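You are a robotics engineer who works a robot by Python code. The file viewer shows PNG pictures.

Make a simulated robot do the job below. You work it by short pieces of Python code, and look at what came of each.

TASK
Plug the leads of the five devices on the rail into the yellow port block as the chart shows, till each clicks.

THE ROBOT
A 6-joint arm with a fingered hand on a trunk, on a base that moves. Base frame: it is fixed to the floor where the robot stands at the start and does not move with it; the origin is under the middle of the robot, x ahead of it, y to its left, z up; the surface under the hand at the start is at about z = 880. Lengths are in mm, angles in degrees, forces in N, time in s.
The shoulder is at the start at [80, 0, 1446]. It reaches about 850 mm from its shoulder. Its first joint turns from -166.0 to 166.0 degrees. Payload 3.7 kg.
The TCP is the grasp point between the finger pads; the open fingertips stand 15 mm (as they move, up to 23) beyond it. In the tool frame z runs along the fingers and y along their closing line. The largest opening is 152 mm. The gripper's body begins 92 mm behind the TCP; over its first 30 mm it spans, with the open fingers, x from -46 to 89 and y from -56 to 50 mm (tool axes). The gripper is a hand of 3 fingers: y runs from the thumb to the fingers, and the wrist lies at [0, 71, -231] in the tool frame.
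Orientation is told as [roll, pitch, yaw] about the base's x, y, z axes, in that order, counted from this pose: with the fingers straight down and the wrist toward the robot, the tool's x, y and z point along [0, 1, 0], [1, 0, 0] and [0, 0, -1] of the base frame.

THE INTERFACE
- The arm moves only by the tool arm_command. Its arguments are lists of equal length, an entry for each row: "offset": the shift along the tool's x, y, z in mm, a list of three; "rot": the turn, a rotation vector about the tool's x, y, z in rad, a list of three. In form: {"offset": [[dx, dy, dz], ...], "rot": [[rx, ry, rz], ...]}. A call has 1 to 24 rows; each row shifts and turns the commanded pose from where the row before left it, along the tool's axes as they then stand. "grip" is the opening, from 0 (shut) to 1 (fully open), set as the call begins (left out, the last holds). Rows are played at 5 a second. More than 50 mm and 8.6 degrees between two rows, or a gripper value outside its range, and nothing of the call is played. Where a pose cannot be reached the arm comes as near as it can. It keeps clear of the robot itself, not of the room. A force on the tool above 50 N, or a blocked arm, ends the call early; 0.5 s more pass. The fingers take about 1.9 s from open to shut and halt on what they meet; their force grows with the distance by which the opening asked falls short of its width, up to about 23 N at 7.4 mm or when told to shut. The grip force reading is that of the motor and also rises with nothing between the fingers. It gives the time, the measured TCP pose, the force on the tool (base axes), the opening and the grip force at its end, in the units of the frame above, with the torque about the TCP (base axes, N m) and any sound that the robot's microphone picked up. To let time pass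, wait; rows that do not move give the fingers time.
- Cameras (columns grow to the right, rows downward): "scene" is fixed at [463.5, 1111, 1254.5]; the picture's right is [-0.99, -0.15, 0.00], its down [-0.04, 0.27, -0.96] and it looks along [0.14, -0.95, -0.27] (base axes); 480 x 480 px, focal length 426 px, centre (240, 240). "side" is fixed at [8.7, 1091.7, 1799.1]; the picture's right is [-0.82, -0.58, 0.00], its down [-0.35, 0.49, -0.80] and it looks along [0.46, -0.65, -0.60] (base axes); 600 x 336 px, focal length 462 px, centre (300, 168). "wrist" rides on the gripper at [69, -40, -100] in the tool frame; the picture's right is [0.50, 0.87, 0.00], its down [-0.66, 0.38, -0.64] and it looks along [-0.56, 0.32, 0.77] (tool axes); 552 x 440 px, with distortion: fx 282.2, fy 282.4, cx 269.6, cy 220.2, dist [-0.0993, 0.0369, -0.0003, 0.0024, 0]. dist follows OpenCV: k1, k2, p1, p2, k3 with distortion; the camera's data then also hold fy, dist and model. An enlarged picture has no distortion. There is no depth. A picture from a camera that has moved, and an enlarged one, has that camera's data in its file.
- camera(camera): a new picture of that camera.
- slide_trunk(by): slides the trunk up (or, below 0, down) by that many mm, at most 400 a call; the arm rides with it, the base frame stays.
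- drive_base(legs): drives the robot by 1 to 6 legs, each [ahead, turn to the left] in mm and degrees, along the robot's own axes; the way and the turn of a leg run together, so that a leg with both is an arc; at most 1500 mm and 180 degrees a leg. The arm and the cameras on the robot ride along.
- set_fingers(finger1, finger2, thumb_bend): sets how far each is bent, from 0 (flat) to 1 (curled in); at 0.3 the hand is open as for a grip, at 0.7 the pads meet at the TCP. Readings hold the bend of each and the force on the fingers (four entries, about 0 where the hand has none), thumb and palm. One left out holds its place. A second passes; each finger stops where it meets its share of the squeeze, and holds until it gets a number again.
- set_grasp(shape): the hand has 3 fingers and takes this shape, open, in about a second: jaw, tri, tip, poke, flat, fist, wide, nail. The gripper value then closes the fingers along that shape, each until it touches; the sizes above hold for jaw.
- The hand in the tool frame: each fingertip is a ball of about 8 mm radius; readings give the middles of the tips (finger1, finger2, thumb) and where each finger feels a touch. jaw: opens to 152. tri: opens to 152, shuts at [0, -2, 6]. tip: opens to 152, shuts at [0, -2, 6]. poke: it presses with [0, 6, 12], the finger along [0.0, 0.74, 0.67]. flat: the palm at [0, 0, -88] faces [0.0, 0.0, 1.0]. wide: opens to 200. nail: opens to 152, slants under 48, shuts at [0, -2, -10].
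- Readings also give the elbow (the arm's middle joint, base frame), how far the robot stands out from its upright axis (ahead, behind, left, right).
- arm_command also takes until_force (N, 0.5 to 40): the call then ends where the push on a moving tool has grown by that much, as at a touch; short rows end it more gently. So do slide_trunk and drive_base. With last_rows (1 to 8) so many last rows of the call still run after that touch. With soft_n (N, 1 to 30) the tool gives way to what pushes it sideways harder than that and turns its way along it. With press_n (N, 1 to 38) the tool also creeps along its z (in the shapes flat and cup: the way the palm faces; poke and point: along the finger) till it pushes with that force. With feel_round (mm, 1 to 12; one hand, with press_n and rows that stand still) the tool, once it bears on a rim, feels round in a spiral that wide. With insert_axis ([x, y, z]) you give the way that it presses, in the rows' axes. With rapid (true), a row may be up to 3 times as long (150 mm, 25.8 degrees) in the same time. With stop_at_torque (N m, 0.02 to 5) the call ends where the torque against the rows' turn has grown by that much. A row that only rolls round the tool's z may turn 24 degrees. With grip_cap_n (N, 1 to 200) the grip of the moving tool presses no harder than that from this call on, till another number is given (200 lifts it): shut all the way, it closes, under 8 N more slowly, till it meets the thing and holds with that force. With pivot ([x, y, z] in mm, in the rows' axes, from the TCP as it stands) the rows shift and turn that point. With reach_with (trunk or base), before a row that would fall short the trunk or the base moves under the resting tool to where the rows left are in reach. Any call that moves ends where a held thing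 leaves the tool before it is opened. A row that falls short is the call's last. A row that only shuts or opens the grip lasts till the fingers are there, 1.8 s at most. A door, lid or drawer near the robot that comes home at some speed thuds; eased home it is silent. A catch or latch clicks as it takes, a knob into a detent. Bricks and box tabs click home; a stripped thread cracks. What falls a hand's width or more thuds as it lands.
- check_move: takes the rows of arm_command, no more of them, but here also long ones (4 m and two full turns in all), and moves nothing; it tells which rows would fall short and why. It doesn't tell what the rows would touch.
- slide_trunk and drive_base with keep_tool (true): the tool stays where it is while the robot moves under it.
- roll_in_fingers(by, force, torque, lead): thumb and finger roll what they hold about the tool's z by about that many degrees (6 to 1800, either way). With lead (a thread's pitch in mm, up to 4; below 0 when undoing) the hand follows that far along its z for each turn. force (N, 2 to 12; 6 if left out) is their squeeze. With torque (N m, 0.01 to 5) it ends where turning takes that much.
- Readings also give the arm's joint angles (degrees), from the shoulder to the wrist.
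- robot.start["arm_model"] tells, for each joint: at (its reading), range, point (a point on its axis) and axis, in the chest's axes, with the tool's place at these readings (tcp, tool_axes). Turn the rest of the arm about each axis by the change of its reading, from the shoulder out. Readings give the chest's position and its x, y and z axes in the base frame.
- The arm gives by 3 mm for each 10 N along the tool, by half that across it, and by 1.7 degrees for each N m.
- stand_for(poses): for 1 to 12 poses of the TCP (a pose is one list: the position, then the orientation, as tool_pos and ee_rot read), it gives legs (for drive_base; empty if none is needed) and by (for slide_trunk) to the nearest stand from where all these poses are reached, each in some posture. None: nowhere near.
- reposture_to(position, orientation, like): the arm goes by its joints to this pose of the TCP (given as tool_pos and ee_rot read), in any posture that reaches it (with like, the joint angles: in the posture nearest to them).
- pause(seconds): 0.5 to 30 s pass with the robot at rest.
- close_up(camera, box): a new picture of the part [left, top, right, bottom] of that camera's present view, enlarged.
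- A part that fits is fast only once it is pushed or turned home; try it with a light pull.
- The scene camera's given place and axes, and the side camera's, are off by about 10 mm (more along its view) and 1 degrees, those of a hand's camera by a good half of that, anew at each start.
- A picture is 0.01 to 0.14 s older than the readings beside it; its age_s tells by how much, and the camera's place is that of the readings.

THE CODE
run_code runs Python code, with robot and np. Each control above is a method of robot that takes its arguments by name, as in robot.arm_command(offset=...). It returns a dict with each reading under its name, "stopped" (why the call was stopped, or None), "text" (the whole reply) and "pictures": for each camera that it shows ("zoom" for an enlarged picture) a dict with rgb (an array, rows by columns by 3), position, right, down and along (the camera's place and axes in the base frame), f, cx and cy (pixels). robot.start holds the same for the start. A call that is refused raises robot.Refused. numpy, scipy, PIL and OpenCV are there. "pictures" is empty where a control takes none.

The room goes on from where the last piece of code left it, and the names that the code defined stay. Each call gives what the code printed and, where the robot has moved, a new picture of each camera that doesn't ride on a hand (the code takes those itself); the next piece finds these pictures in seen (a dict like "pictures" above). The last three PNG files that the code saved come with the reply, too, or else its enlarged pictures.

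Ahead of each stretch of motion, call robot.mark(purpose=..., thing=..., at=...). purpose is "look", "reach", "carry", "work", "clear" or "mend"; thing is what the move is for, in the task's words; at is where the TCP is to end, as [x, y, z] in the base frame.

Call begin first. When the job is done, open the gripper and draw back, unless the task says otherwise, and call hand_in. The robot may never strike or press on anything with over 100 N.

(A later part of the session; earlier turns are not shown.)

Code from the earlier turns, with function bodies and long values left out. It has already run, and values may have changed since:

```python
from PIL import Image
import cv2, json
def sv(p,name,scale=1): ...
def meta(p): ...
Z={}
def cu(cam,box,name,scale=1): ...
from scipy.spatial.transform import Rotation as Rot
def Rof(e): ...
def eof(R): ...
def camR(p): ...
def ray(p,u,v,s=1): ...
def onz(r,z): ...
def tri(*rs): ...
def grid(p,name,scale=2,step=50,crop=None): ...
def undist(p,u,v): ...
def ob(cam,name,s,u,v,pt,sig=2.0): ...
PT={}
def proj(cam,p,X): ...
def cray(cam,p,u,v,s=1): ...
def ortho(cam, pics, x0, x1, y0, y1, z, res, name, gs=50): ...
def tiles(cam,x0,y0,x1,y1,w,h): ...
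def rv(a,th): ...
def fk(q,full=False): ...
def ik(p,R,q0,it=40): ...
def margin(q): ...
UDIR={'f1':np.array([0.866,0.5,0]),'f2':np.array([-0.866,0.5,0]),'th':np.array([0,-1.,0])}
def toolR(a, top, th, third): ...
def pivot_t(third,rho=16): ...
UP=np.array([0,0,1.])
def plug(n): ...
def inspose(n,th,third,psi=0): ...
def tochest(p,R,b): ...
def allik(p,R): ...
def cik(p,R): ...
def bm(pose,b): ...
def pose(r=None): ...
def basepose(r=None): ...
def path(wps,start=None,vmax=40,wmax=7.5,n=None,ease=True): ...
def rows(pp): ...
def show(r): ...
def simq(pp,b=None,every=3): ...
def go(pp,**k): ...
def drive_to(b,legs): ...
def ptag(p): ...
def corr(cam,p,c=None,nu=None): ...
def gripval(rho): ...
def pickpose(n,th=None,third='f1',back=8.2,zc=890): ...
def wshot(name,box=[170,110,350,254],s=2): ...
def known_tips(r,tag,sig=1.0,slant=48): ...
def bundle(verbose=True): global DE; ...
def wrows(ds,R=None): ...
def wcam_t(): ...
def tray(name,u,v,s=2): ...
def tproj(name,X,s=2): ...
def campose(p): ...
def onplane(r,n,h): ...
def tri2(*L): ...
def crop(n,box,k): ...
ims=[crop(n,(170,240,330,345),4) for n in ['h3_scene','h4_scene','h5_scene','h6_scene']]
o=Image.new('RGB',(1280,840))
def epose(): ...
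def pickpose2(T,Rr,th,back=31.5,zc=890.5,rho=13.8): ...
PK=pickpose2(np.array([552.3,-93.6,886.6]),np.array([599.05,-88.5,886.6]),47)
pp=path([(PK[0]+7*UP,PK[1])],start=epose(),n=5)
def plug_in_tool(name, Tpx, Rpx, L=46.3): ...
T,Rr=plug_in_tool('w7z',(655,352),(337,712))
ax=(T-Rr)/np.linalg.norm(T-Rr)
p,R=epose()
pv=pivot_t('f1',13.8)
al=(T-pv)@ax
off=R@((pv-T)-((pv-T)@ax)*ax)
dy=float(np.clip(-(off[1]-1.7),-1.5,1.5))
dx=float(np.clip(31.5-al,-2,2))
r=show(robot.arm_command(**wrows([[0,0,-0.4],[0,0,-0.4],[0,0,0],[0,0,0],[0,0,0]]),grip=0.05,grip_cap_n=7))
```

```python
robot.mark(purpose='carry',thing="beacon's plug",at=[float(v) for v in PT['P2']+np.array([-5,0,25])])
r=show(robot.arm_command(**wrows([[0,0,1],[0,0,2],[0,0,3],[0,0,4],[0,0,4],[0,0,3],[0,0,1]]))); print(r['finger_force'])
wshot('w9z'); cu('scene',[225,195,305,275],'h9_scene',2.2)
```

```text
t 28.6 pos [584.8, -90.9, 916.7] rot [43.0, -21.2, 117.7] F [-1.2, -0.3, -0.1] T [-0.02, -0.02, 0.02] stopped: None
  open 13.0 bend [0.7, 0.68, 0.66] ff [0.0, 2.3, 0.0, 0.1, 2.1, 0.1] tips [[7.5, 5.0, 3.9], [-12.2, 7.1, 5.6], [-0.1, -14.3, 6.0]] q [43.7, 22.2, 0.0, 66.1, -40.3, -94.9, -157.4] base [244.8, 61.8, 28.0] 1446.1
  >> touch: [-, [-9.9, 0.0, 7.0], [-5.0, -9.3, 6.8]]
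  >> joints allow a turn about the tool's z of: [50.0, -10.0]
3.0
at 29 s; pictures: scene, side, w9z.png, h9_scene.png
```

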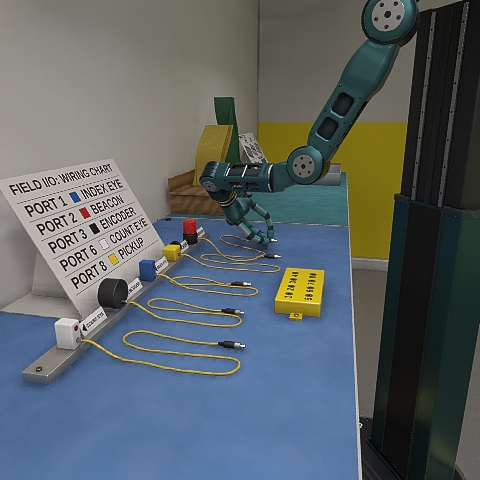

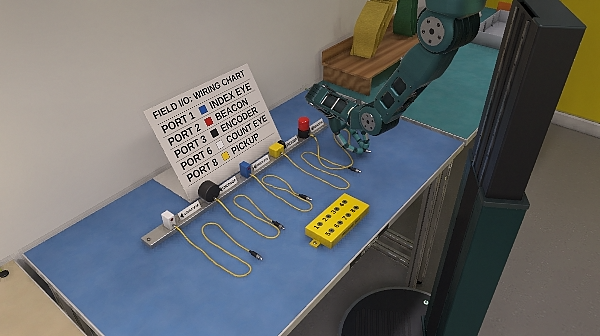

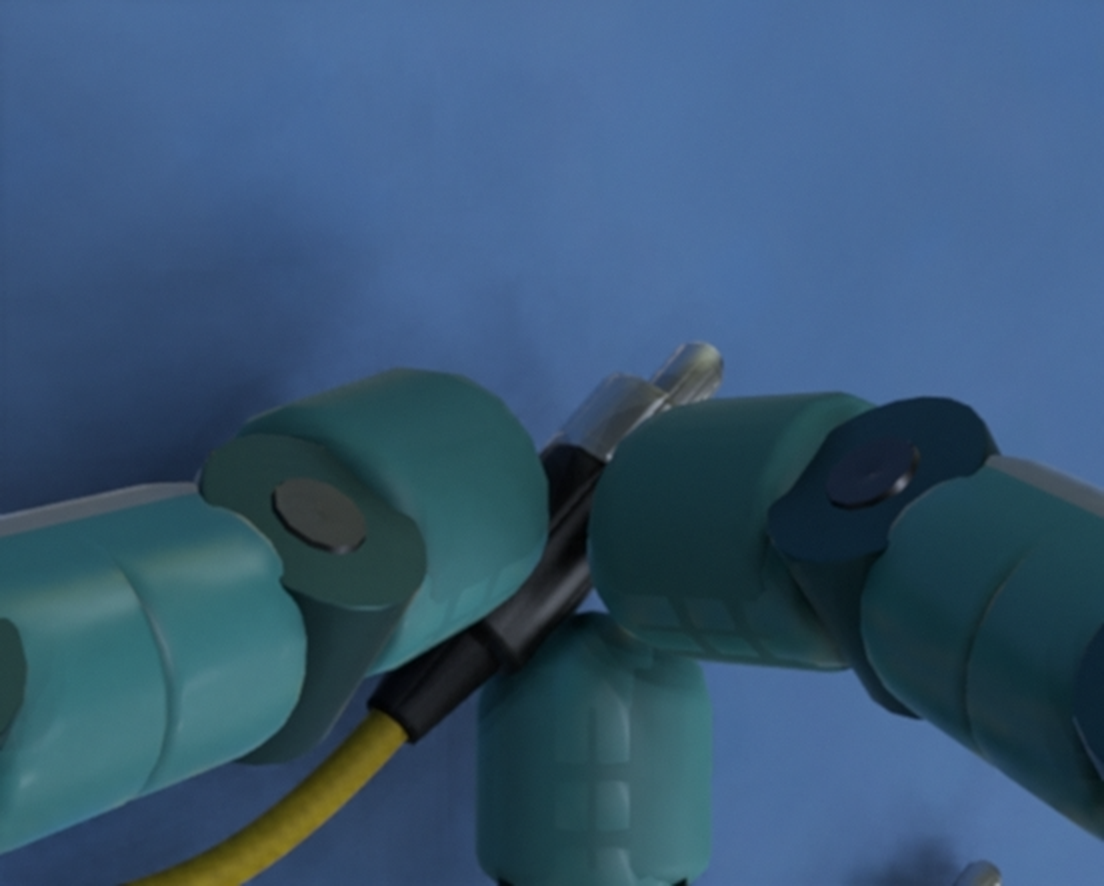

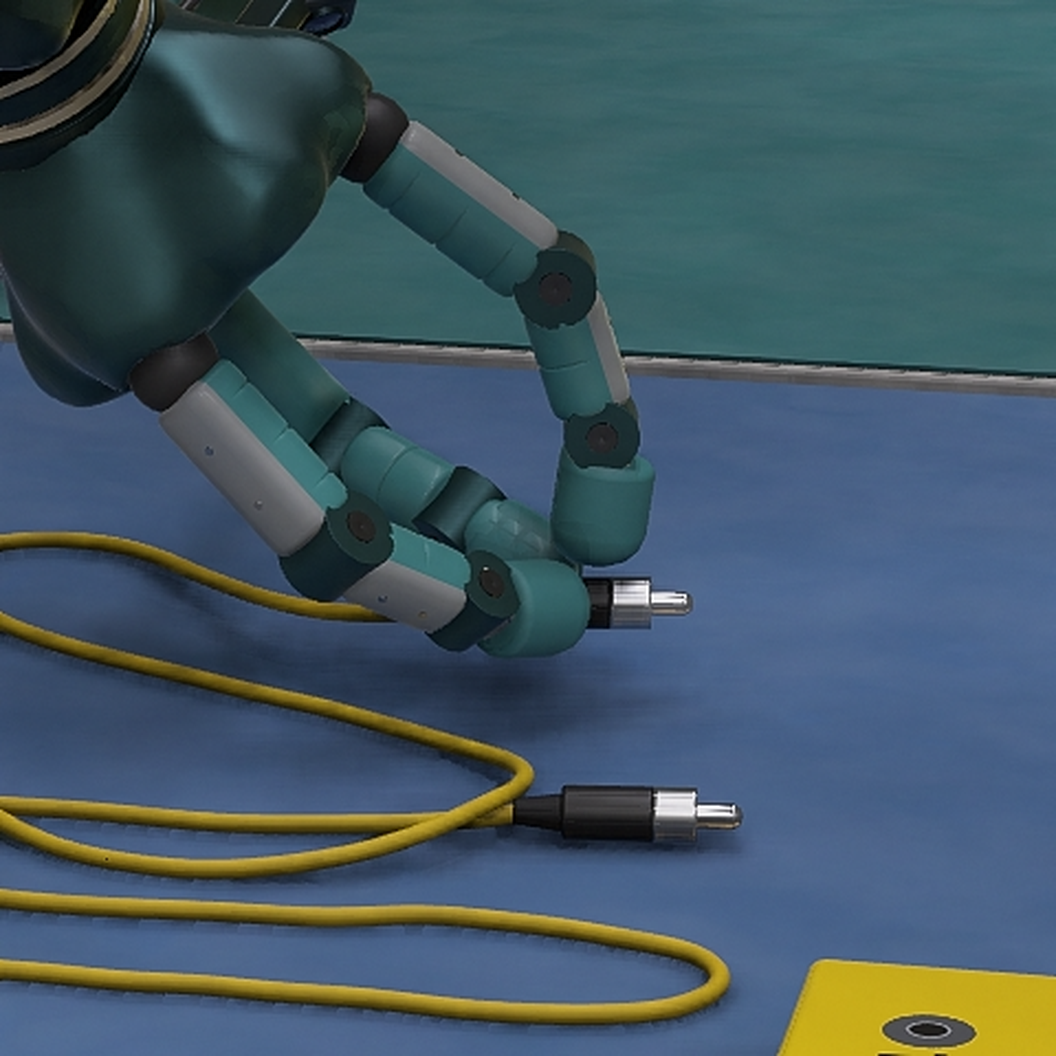

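```python
def shift(a,b,box):
    A=np.asarray(Z[a]['rgb']).astype(np.float32); B=np.asarray(Z[b]['rgb']).astype(np.float32)
    A=cv2.resize(A,None,fx=2,fy=2,interpolation=cv2.INTER_CUBIC);B=cv2.resize(B,None,fx=2,fy=2,interpolation=cv2.INTER_CUBIC)
    x0,y0,x1,y1=box; t=A[y0:y1,x0:x1]; m=25
    c=cv2.matchTemplate(B[y0-m:y1+m,x0-m:x1+m],t,cv2.TM_CCOEFF_NORMED); j,i=np.unravel_index(c.argmax(),c.shape)
    f=lambda l,c_,r_:0.5*(l-r_)/(l-2*c_+r_)
    return i-m+f(*c[j,i-1:i+2]),j-m+f(*c[j-1:j+2,i]),c.max()
print(shift('w8z','w9z',(660,330,740,392)),shift('w8z','w9z',(350,690,440,760)))
r=show(robot.pause(seconds=2.5)); print(r['finger_force'])
wshot('w10z')
print(shift('w9z','w10z',(660,330,740,392)),shift('w9z','w10z',(350,690,440,760)),shift('w9z','w10z',(260,460,380,570)))
```

```text
(np.float64(-2.052192885428667), np.float64(-1.799010843038559), np.float32(0.91094023)) (np.float64(-1.5561225414276123), np.float64(0.7799695134162903), np.float32(0.8036857))
t 31.1 pos [584.6, -90.9, 916.6] rot [43.0, -21.2, 117.7] F [-0.7, 0.2, -0.3] T [0.03, -0.01, 0.01] stopped: None
  open 13.0 bend [0.7, 0.68, 0.66] ff [0.1, 2.1, 0.0, 0.0, 2.2, 0.0] tips [[7.5, 5.0, 3.9], [-12.2, 7.1, 5.6], [-0.1, -14.3, 6.0]] q [43.7, 22.2, 0.0, 66.1, -40.3, -94.9, -157.4] base [244.8, 61.8, 28.0] 1446.1
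  >> mean force: [-0.04, -0.03, -0.21]
  >> touch: [-, [-10.2, -0.4, 6.4], [-4.9, -8.9, 7.6]]
3.2
(np.float64(0.17686712741851807), np.float64(-0.17155933380126953), np.float32(0.9948107)) (np.float64(0.23171691596508026), np.float64(-0.05931001901626587), np.float32(0.9981686)) (np.float64(-0.0077937752939760685), np.float64(-0.0004444996011443436), np.float32(0.9974158))
at 31 s; pictures: scene, side, w10z.png
```

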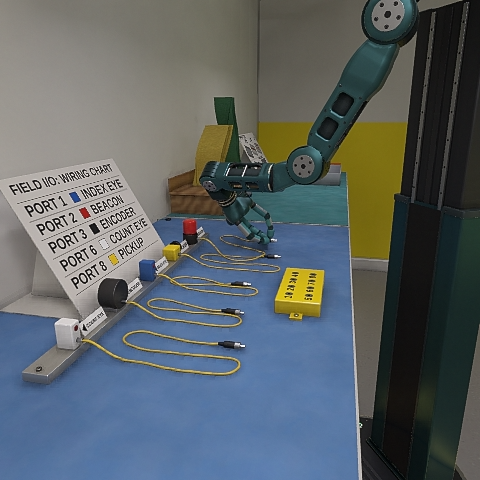

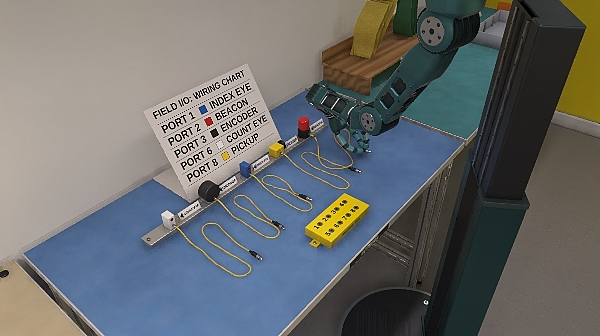

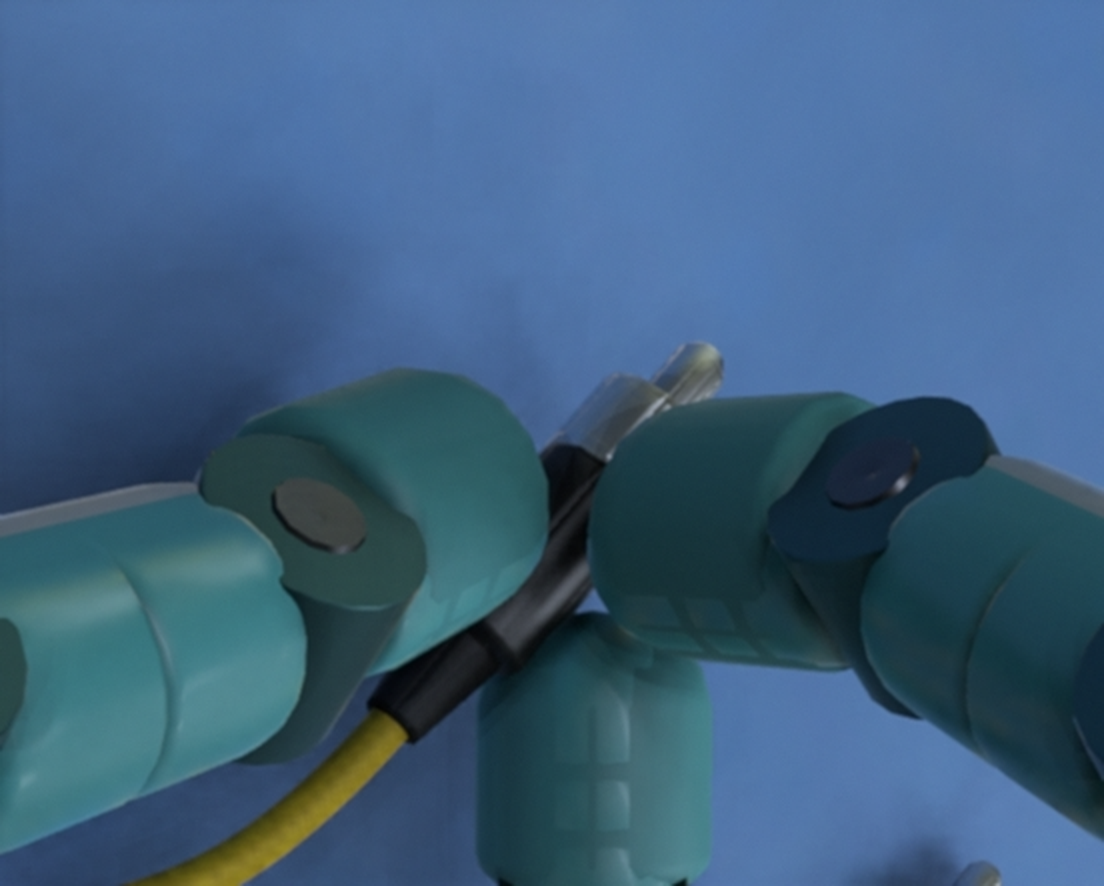

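```python
TH=47
def axis_t(th): return UDIR['f1']*np.cos(np.radians(th))+UP*np.sin(np.radians(th))
TIP_T=pivot_t('f1',14.2)+31.5*axis_t(TH)-3.7*(UDIR['f1']*np.sin(np.radians(TH))-UP*np.cos(np.radians(TH)))
print(TIP_T,tproj('w10z',TIP_T),tproj('w10z',TIP_T-46.5*axis_t(TH)))
def inspose2(k,psi,hz,tip=None,th=None):
    top=-np.array([np.cos(np.radians(psi)),np.sin(np.radians(psi)),0]); R=toolR(-UP,top,th or TH,'f1')
    return PT['P%d'%k]+hz*UP-R@(TIP_T if tip is None else tip),R
def unride(P,b0,b1):
    p,R=tochest(*P,b1); Rb=rv(UP,np.radians(b0[2])); return Rb@p+np.array([b0[0],b0[1],b0[3]]),Rb@R
b0=basepose(); legs=[[-130,30]]; b1=drive_to(b0,legs); print(b1)
for psi in (0,10,20): print(psi,bm(inspose2(2,psi,35),b1),bm(inspose2(2,psi,-10),b1))
PRE=inspose2(2,10,38); M=unride(PRE,b0,b1); p,R=pose()
mid=(np.array([p[0]+25,p[1]+45,965.]),Rot.from_rotvec(0.25*Rot.from_matrix(M[1]@R.T).as_rotvec()).as_matrix()@R)
pp=path([mid,M],vmax=22,wmax=6); print(len(pp),simq(pp))
print(robot.check_move(**rows(pp))['text'][:300])
```

```text
[10.11  5.84 31.56] [715.94 369.1 ] [400.47 740.48]
(np.float64(151.3063704657573), np.float64(-27.550477541515797), 58.0, 1446.1)
0 (np.float64(6.622844717723751), array([ -11.41,    0.76,  100.26,  -72.46, -108.38,  -56.46])) (np.float64(9.815170855393959), array([ -11.41,    0.96,   90.25,  -69.66, -105.18,  -46.77]))
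10 (np.float64(16.81471650113609), array([-10.31,  -5.14, 106.65, -71.2 , -98.19, -60.43])) (np.float64(20.059388613107046), array([-10.31,  -5.  ,  96.74, -70.14, -94.94, -51.14]))
20 (np.float64(28.792291206395504), array([ -7.41, -10.75, 112.  , -68.8 , -86.21, -64.5 ])) (np.float64(32.2586610132317), array([ -7.41, -10.58, 102.07, -69.69, -82.74, -55.33]))
    0 [584.6 -90.9 916.6] 15 [  43   22   66  -40  -95 -157]
    3 [597.46 -69.48 947.26] 15 [  41   17   86  -39 -100 -156]
    6 [614.26 -35.78 966.91] 13 [  37   11  103  -39 -102 -146]
    9 [630.47   2.19 972.52] 16 [  30    4  114  -41  -99 -132]
    12 [646.26  43.91 976.41] 20 [  19   -2  119  -48  -95 -112]
    15 [661.52  89.74 978.7 ] 21 [  5  -6 117 -59 -94 -88]
    18 [675.19 136.51 979.49] 17 [ -8  -6 109 -70 -98 -64]
    19 [677.09 143.52 979.5 ] 17 [-10  -5 107 -71 -98 -61]
20 12.848648190699564
every row is in reach
fingertips at the last pose, as now bent (base frame): [[672.0, 145.0, 971.0], [689.0, 151.0, 981.0], [681.0, 128.0, 981.0]]
at 31 s; pictures: scene, side
```

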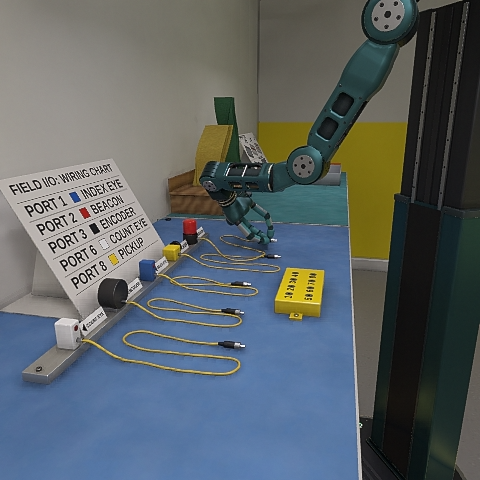

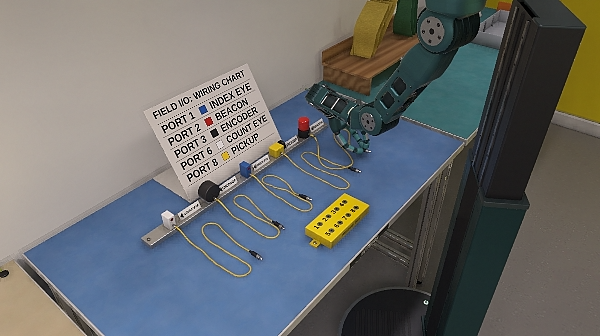

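```python
r=go(pp); print(r['finger_force'])
wshot('w11z'); print(shift('w10z','w11z',(660,330,740,392)))
cu('scene',[165,180,305,320],'h11_scene',2.2)
```

```text
t 33.1 pos [615.7, -31.4, 967.9] rot [17.5, -4.6, 116.8] F [-0.5, 0.0, -0.1] T [-0.02, 0.01, 0.0] stopped: stopped in row 8: the held thing left the tool; the commanded pose is now the measured one
  open 8.2 bend [0.7, 0.71, 0.68] ff [0.0, 0.0, 0.0, 0.1, 0.0, 0.0] tips [[8.0, 3.5, 4.3], [-7.5, 4.4, 4.7], [0.2, -8.3, 4.8]] q [36.7, 9.4, 0.0, 105.6, -38.3, -101.1, -144.7] base [244.8, 61.8, 28.0] 1445.2
  >> joints allow a turn about the tool's z of: [30.0, -30.0]
  >> stopped in row 8: the held thing left the tool; the commanded pose is now the measured one
4.4
Traceback (most recent call last):
  File "code31", line 3, in <module>
    wshot('w11z'); print(shift('w10z','w11z',(660,330,740,392)))
                         ~~~~~^^^^^^^^^^^^^^^^^^^^^^^^^^^^^^^^^
  File "code29", line 8, in shift
    return i-m+f(*c[j,i-1:i+2]),j-m+f(*c[j-1:j+2,i]),c.max()
                                    ~^^^^^^^^^^^^^^^
TypeError: shift.<locals>.<lambda>() missing 1 required positional argument: 'r_'
at 33 s; pictures: scene, side, w11z.png
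```

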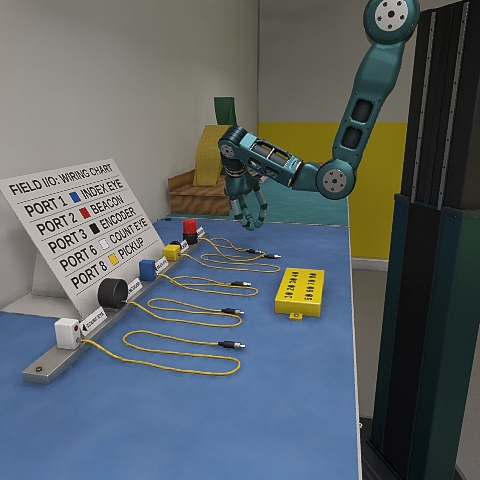

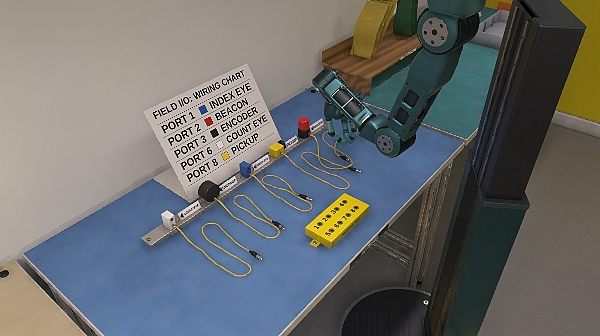

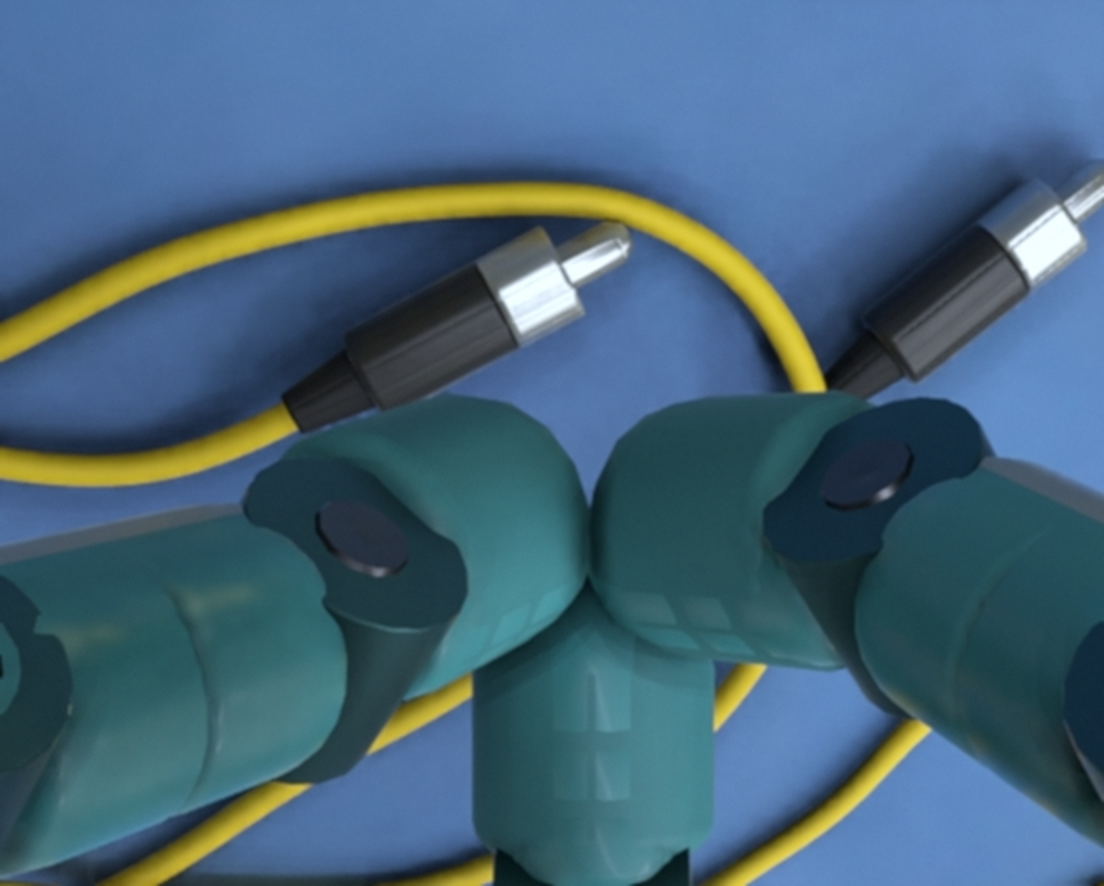

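```python
cu('scene',[185,205,305,325],'d_scene',2.2); cu('side',[280,115,400,182],'d_side',2)
Z['dw']=robot.camera(camera='wrist')['pictures']['wrist']; sv(Z['dw'],'dw.png',2)
```

```text
at 33 s; pictures: d_scene.png, d_side.png, dw.png
```

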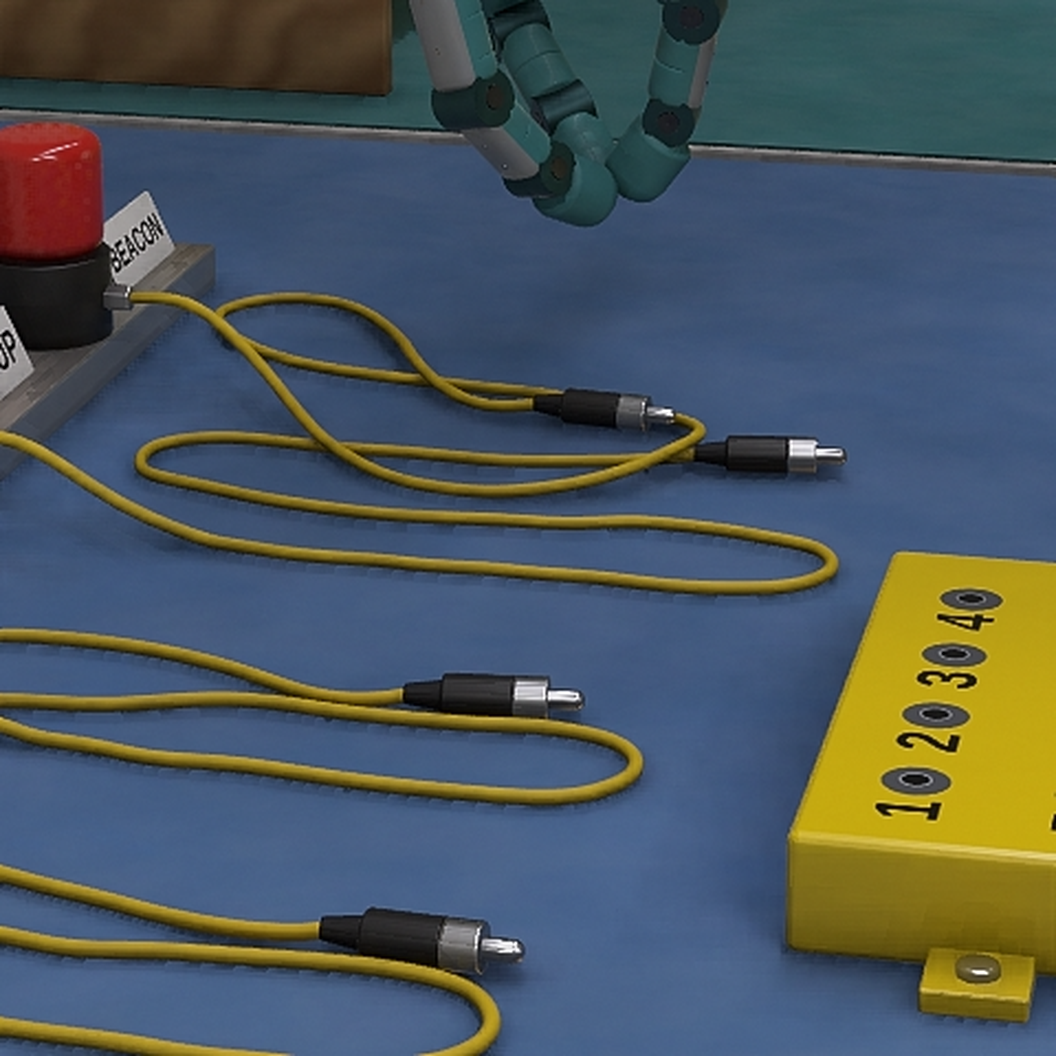

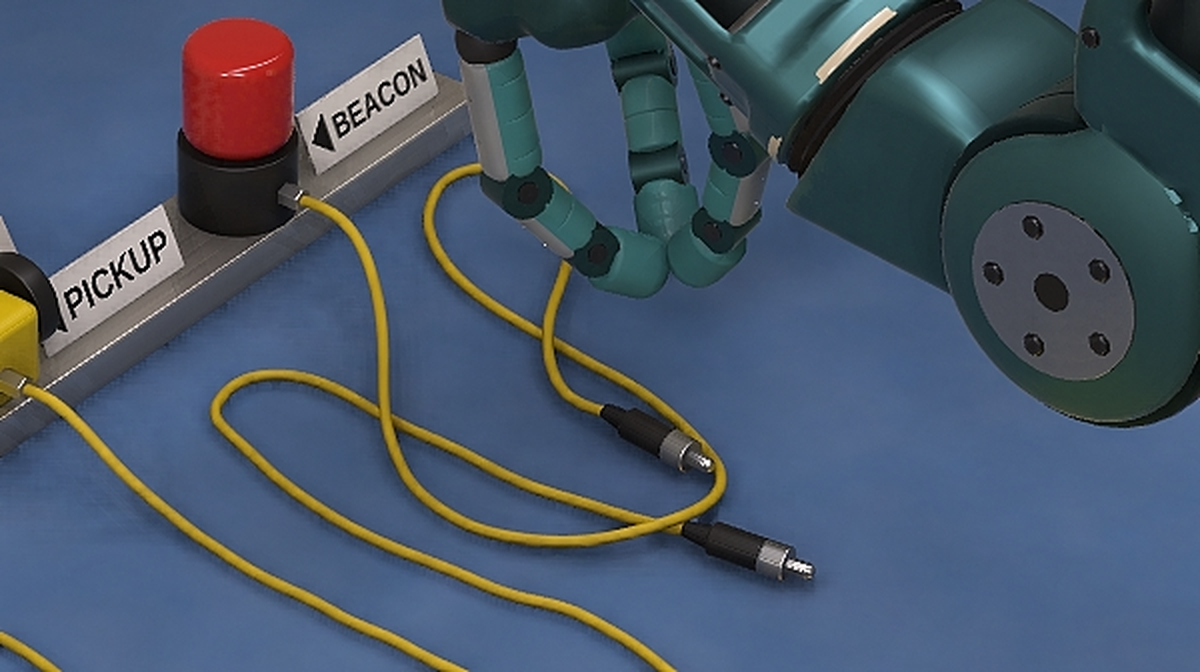

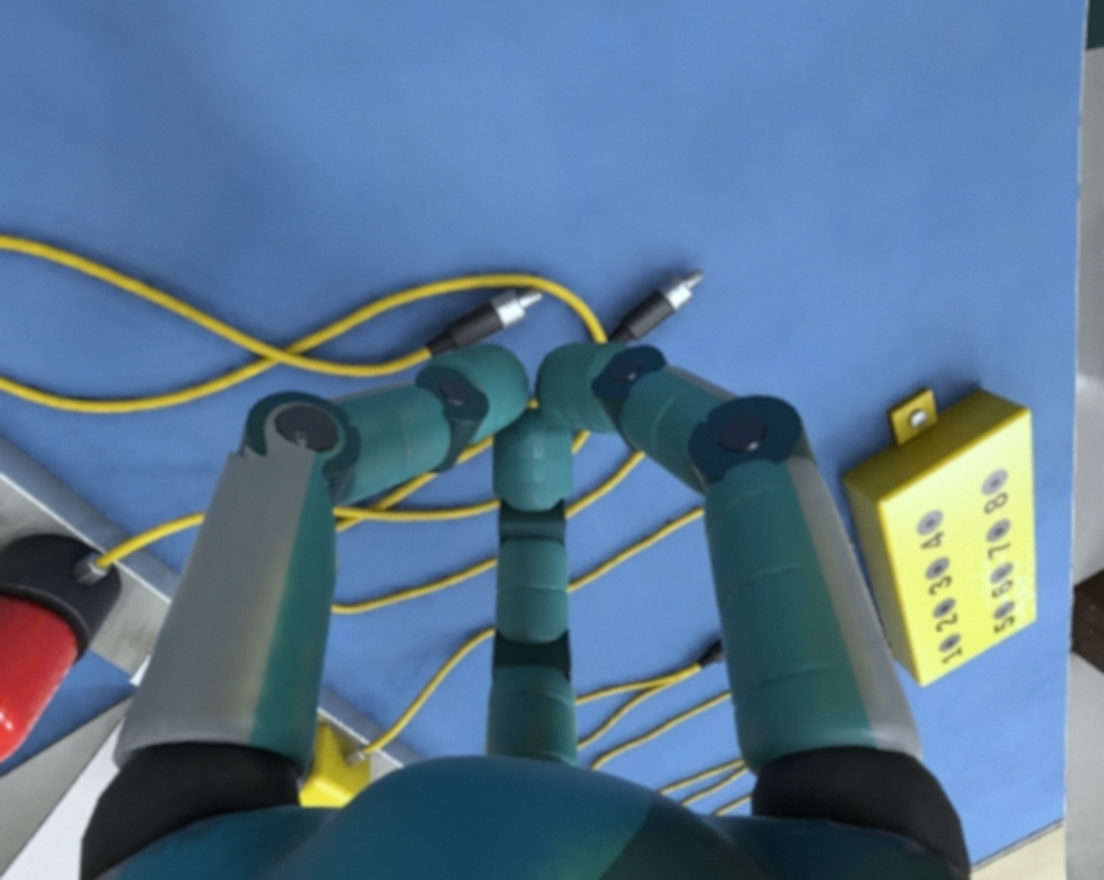

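```python
def shift(a,b,box):
    A=np.asarray(Z[a]['rgb']).astype(np.float32); B=np.asarray(Z[b]['rgb']).astype(np.float32)
    A=cv2.resize(A,None,fx=2,fy=2,interpolation=cv2.INTER_CUBIC);B=cv2.resize(B,None,fx=2,fy=2,interpolation=cv2.INTER_CUBIC)
    x0,y0,x1,y1=box; t=A[y0:y1,x0:x1]; m=40
    c=cv2.matchTemplate(B[y0-m:y1+m,x0-m:x1+m],t,cv2.TM_CCOEFF_NORMED); j,i=np.unravel_index(c.argmax(),c.shape)
    return int(i-m),int(j-m),round(float(c.max()),2)
print('T',tri2(('scene','d_scene',674,415,2.2),('side','d_side',712,468,2)),tri2(('scene','d_scene',674,415,2.2),('wrist','w11z',628,237,2)))
print('R',tri2(('scene','d_scene',535,404,2.2),('side','d_side',603,410,2)),tri2(('scene','d_scene',535,404,2.2),('wrist','w11z',291,413,2)))
print('yel',tri2(('scene','d_scene',847,457,2.2),('side','d_side',814,574,2)),tri2(('scene','d_scene',695,452,2.2),('side','d_side',684,529,2)))
ortho('side',[Z['d_side']],520,720,-110,60,883,5,'top3.png',10)
ortho('wrist',[Z['dw'],Z['w11z']],520,720,-110,60,883,5,'top4.png',10)
```

```text
T (array([590.81, -29.61, 887.12]), [np.float64(0.6689535875450248), np.float64(0.6689535875447666)]) (array([591.2 , -30.67, 887.24]), [np.float64(0.22687959923813217), np.float64(0.22687959923795015)])
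R (array([637.2 , -36.65, 887.  ]), [np.float64(0.10485151381805526), np.float64(0.10485151381793703)]) (array([637.04, -37.94, 886.46]), [np.float64(0.2703219523527377), np.float64(0.2703219523528075)])
yel (array([534.09,   1.65, 886.5 ]), [np.float64(0.16140800597675767), np.float64(0.16140800597679134)]) (array([580.68,   5.75, 887.18]), [np.float64(0.2699093579456162), np.float64(0.26990935794561505)])
at 33 s; pictures: top3.png, top4.png
```

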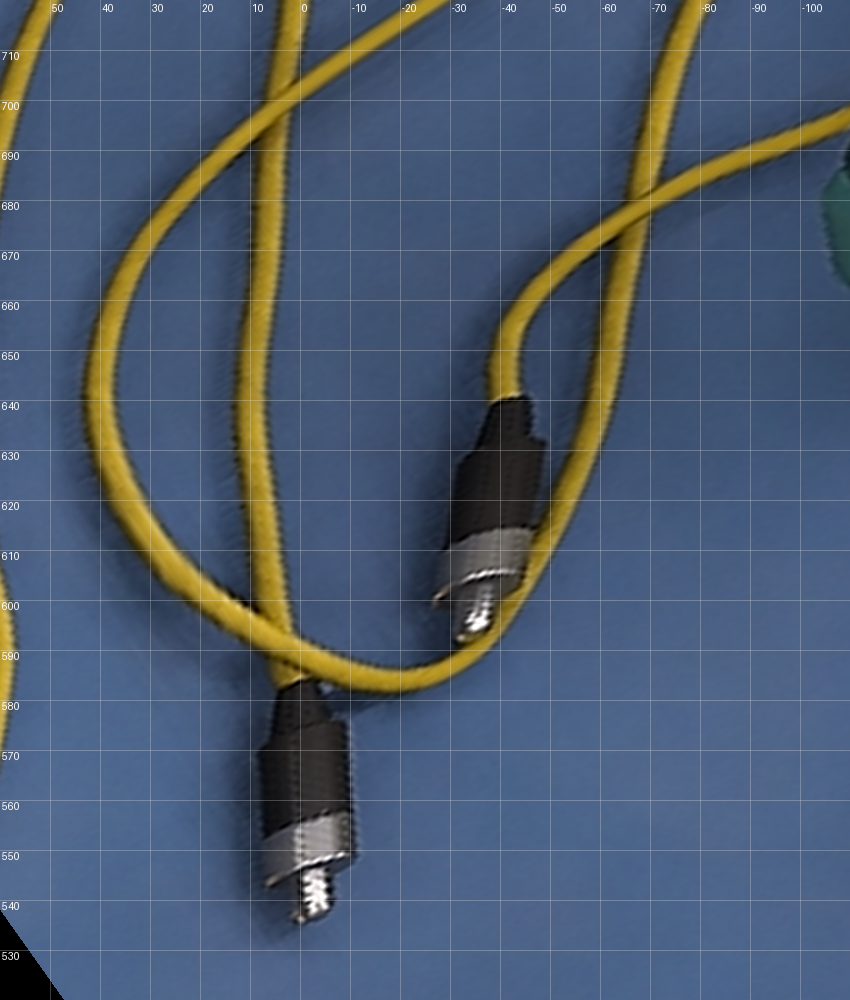

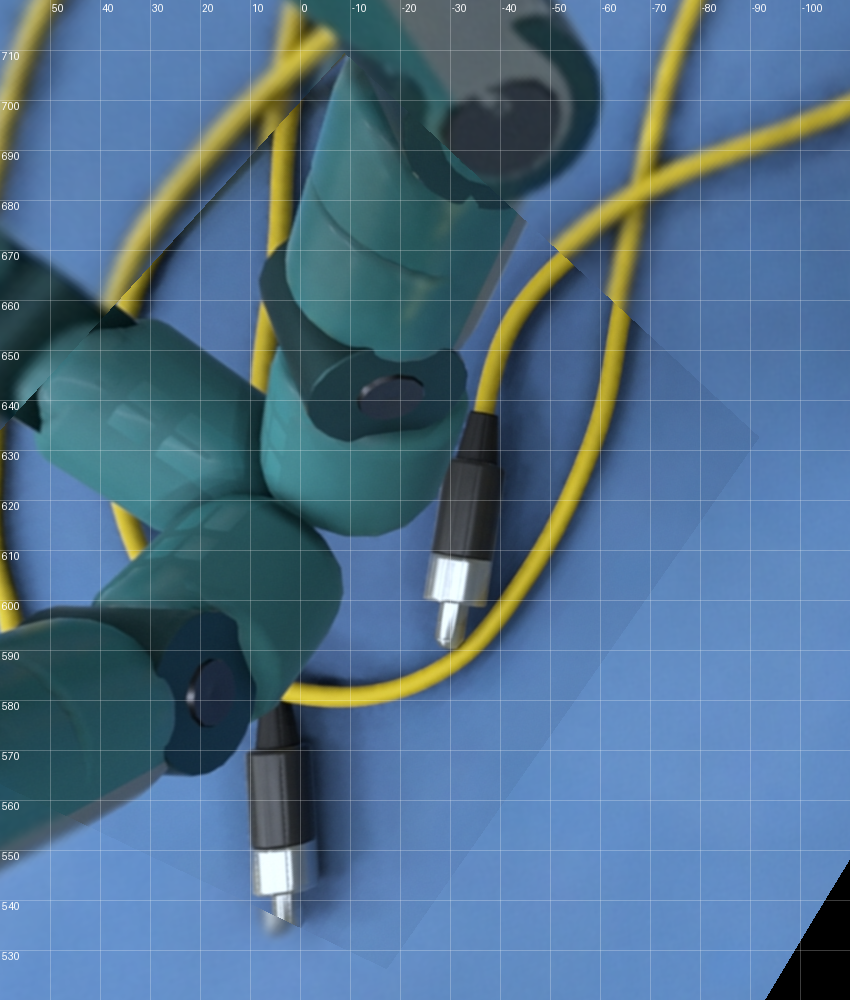

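```python
TH=44
def pickpose2(T,Rr,th,back=31.5,zc=890.5,rho=13.8,lat=0,roll=1.5):
    T=np.array(T,float);a=T-np.array(Rr,float);a[2]=0;a/=np.linalg.norm(a); side=np.cross(a,UP)  # +y for a=-x
    top=UP*np.cos(np.radians(roll))+side*np.sin(np.radians(roll))
    R=toolR(a,top,th,'f1'); g=T-a*back+side*lat; g[2]=zc
    return g-R@pivot_t('f1',rho),R
PK=pickpose2([591,-29.3,886.6],[637.2,-36.4,886.6],TH,lat=1.5); print(PK[0],[PK[0]+PK[1]@np.array(f) for f in ([-15,8.7,6],[0,-17.3,6])])
robot.mark(purpose='mend',thing="beacon's plug",at=[float(v) for v in PK[0]])
pp=path([(PK[0]+np.array([2,0,24]),PK[1]),(PK[0]+8*UP,PK[1])],start=epose(),vmax=14,wmax=6); simq(pp,every=4)
r=go(pp,grip=gripval(17.5),grip_cap_n=7)
wshot('w12z'); cu('scene',[215,195,295,275],'h12_scene',2.2)
```

```text
[621.61 -32.25 899.61] [array([625.88, -17.97, 888.9 ]), array([621.33, -47.63, 889.68])]
    0 [615.46 -30.74 969.34] 13 [  36    9  106  -38 -102 -145]
    4 [622.44 -31.89 947.72] 8 [  38   24   75  -38 -107 -143]
    8 [622.38 -32.25 912.22] 14 [  39   30   53  -37 -101 -137]
    9 [621.61 -32.25 907.61] 15 [  39   30   52  -37 -100 -136]
t 35.9 pos [621.9, -32.6, 907.7] rot [40.8, -18.8, 103.6] F [0.6, -0.4, 0.0] T [0.01, 0.01, 0.01] stopped: None
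  open 17.8 bend [0.65, 0.65, 0.65] ff [0.0, 0.1, 0.0, 0.0, 0.0, 0.0] tips [[16.1, 9.4, 6.0], [-15.0, 9.1, 5.8], [0.1, -18.1, 6.5]] q [38.8, 31.0, 0.0, 49.8, -36.7, -99.1, -135.2] base [244.8, 61.8, 28.0] 1446.7
  >> joints allow a turn about the tool's z of: [20.0, -40.0]
at 36 s; pictures: scene, side, w12z.png, h12_scene.png
```

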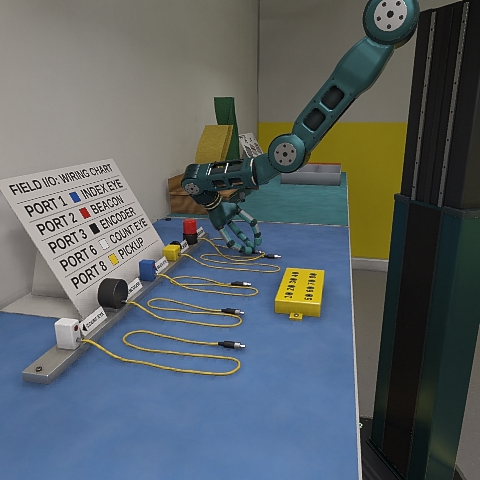

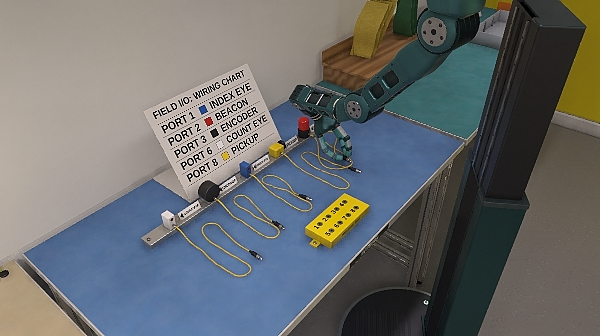

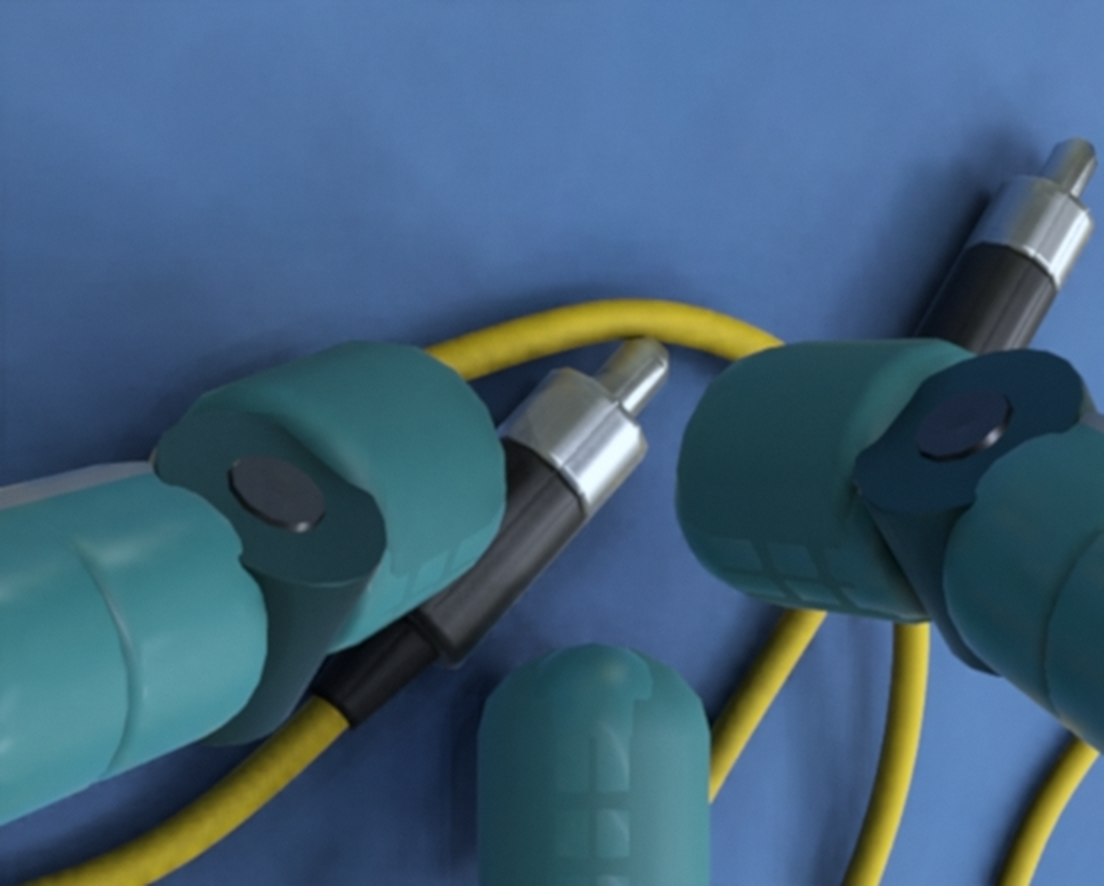

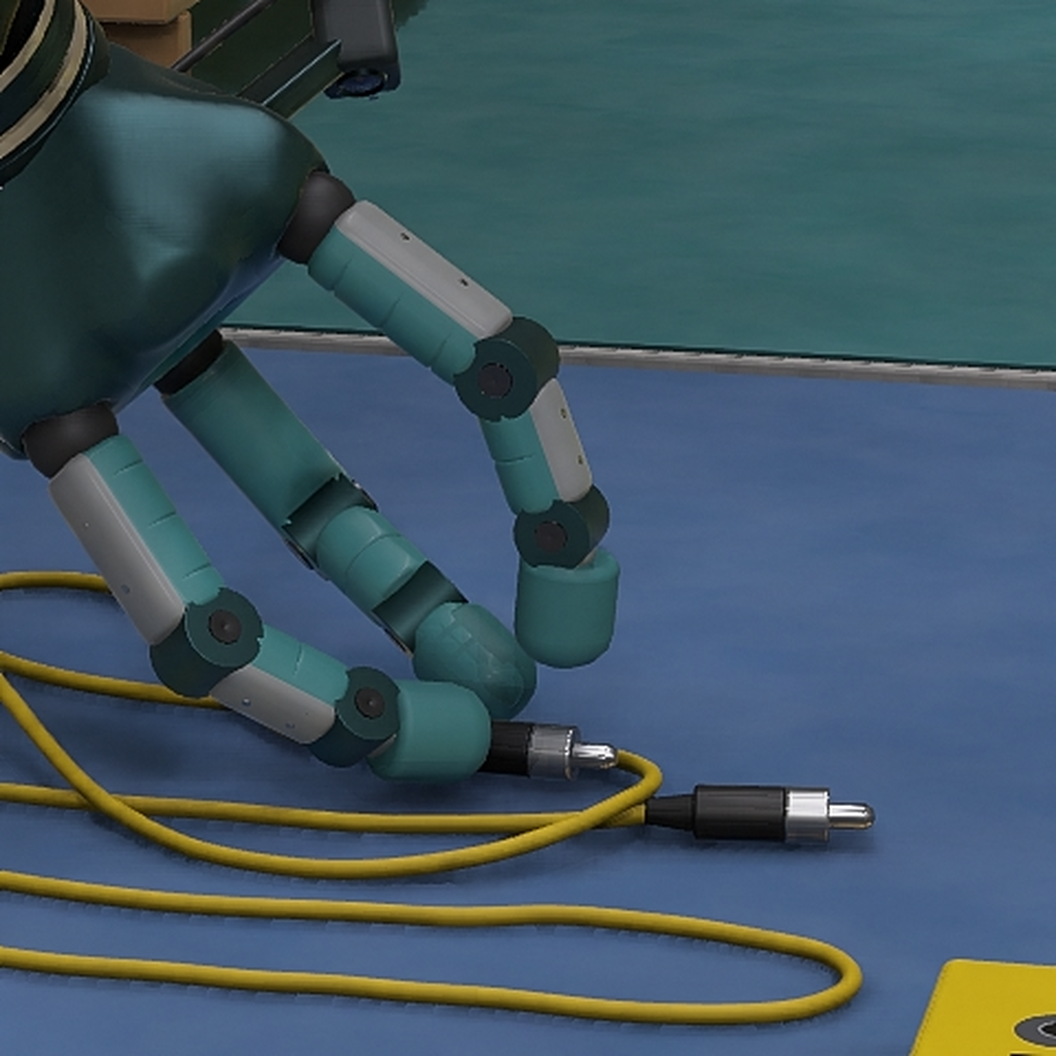

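```python
def align(name,Tpx,Rpx,back=31.5,rho=13.8):
    T,Rr=plug_in_tool(name,Tpx,Rpx); ax=(T-Rr)/np.linalg.norm(T-Rr); p,R=epose()
    pv=pivot_t('f1',rho); al=(T-pv)@ax; off=R@((pv-T)-((pv-T)@ax)*ax); a=R@ax; side=np.cross(a,UP)
    lat=off@side-1.7
    print('len %.1f along %.1f lateral %.1f height %.1f plug heading %.1f hand heading %.1f'%(np.linalg.norm(T-Rr),al,lat,off[2],np.degrees(np.arctan2(-a[1],-a[0])),np.degrees(np.arctan2(*(-(R@axis_t(TH)))[[1,0]]))))
    return -a*(back-al),side,lat
da,side,lat=align('w12z',(654,347),(333,708))
d=da+side*(1.0-lat)
r=show(robot.arm_command(**wrows([[d[0],d[1],-2.2],[0,0,-2.2]]+[[0,0,-0.8]]*9,),until_force=5))
p,R=epose(); print(p,[p+R@np.array(f) for f in r['fingertips']])
wshot('w13z'); cu('scene',[215,195,295,275],'h13_scene',2.2)
```

```text
len 46.5 along 30.8 lateral 0.6 height 12.2 plug heading -7.6 hand heading -8.7
t 39.1 pos [622.5, -33.1, 899.3] rot [40.9, -18.6, 103.5] F [-0.8, 0.2, 0.9] T [0.0, 0.01, -0.01] stopped: stopped in row 8: the force on the tool changed by as much as was asked; the commanded pose now lies on the row's line, as far along as the tool got
  open 19.6 bend [0.65, 0.65, 0.65] ff [0.0, 0.0, 0.1, 0.1, 0.4, 0.0] tips [[16.1, 9.4, 6.0], [-15.0, 9.1, 5.8], [0.1, -16.4, 6.2]] q [38.8, 31.8, 0.0, 46.8, -36.6, -97.4, -133.9] base [244.8, 61.8, 28.0] 1446.6
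  >> joints allow a turn about the tool's z of: [20.0, -40.0]
  >> stopped in row 8: the force on the tool changed by as much as was asked; the commanded pose now lies on the row's line, as far along as the tool got
[622.65 -32.49 899.88] [array([605.35, -29.44, 908.56]), array([626.93, -17.92, 889.34]), array([621.91, -47.12, 890.25])]
at 39 s; pictures: scene, side, w13z.png, h13_scene.png
```

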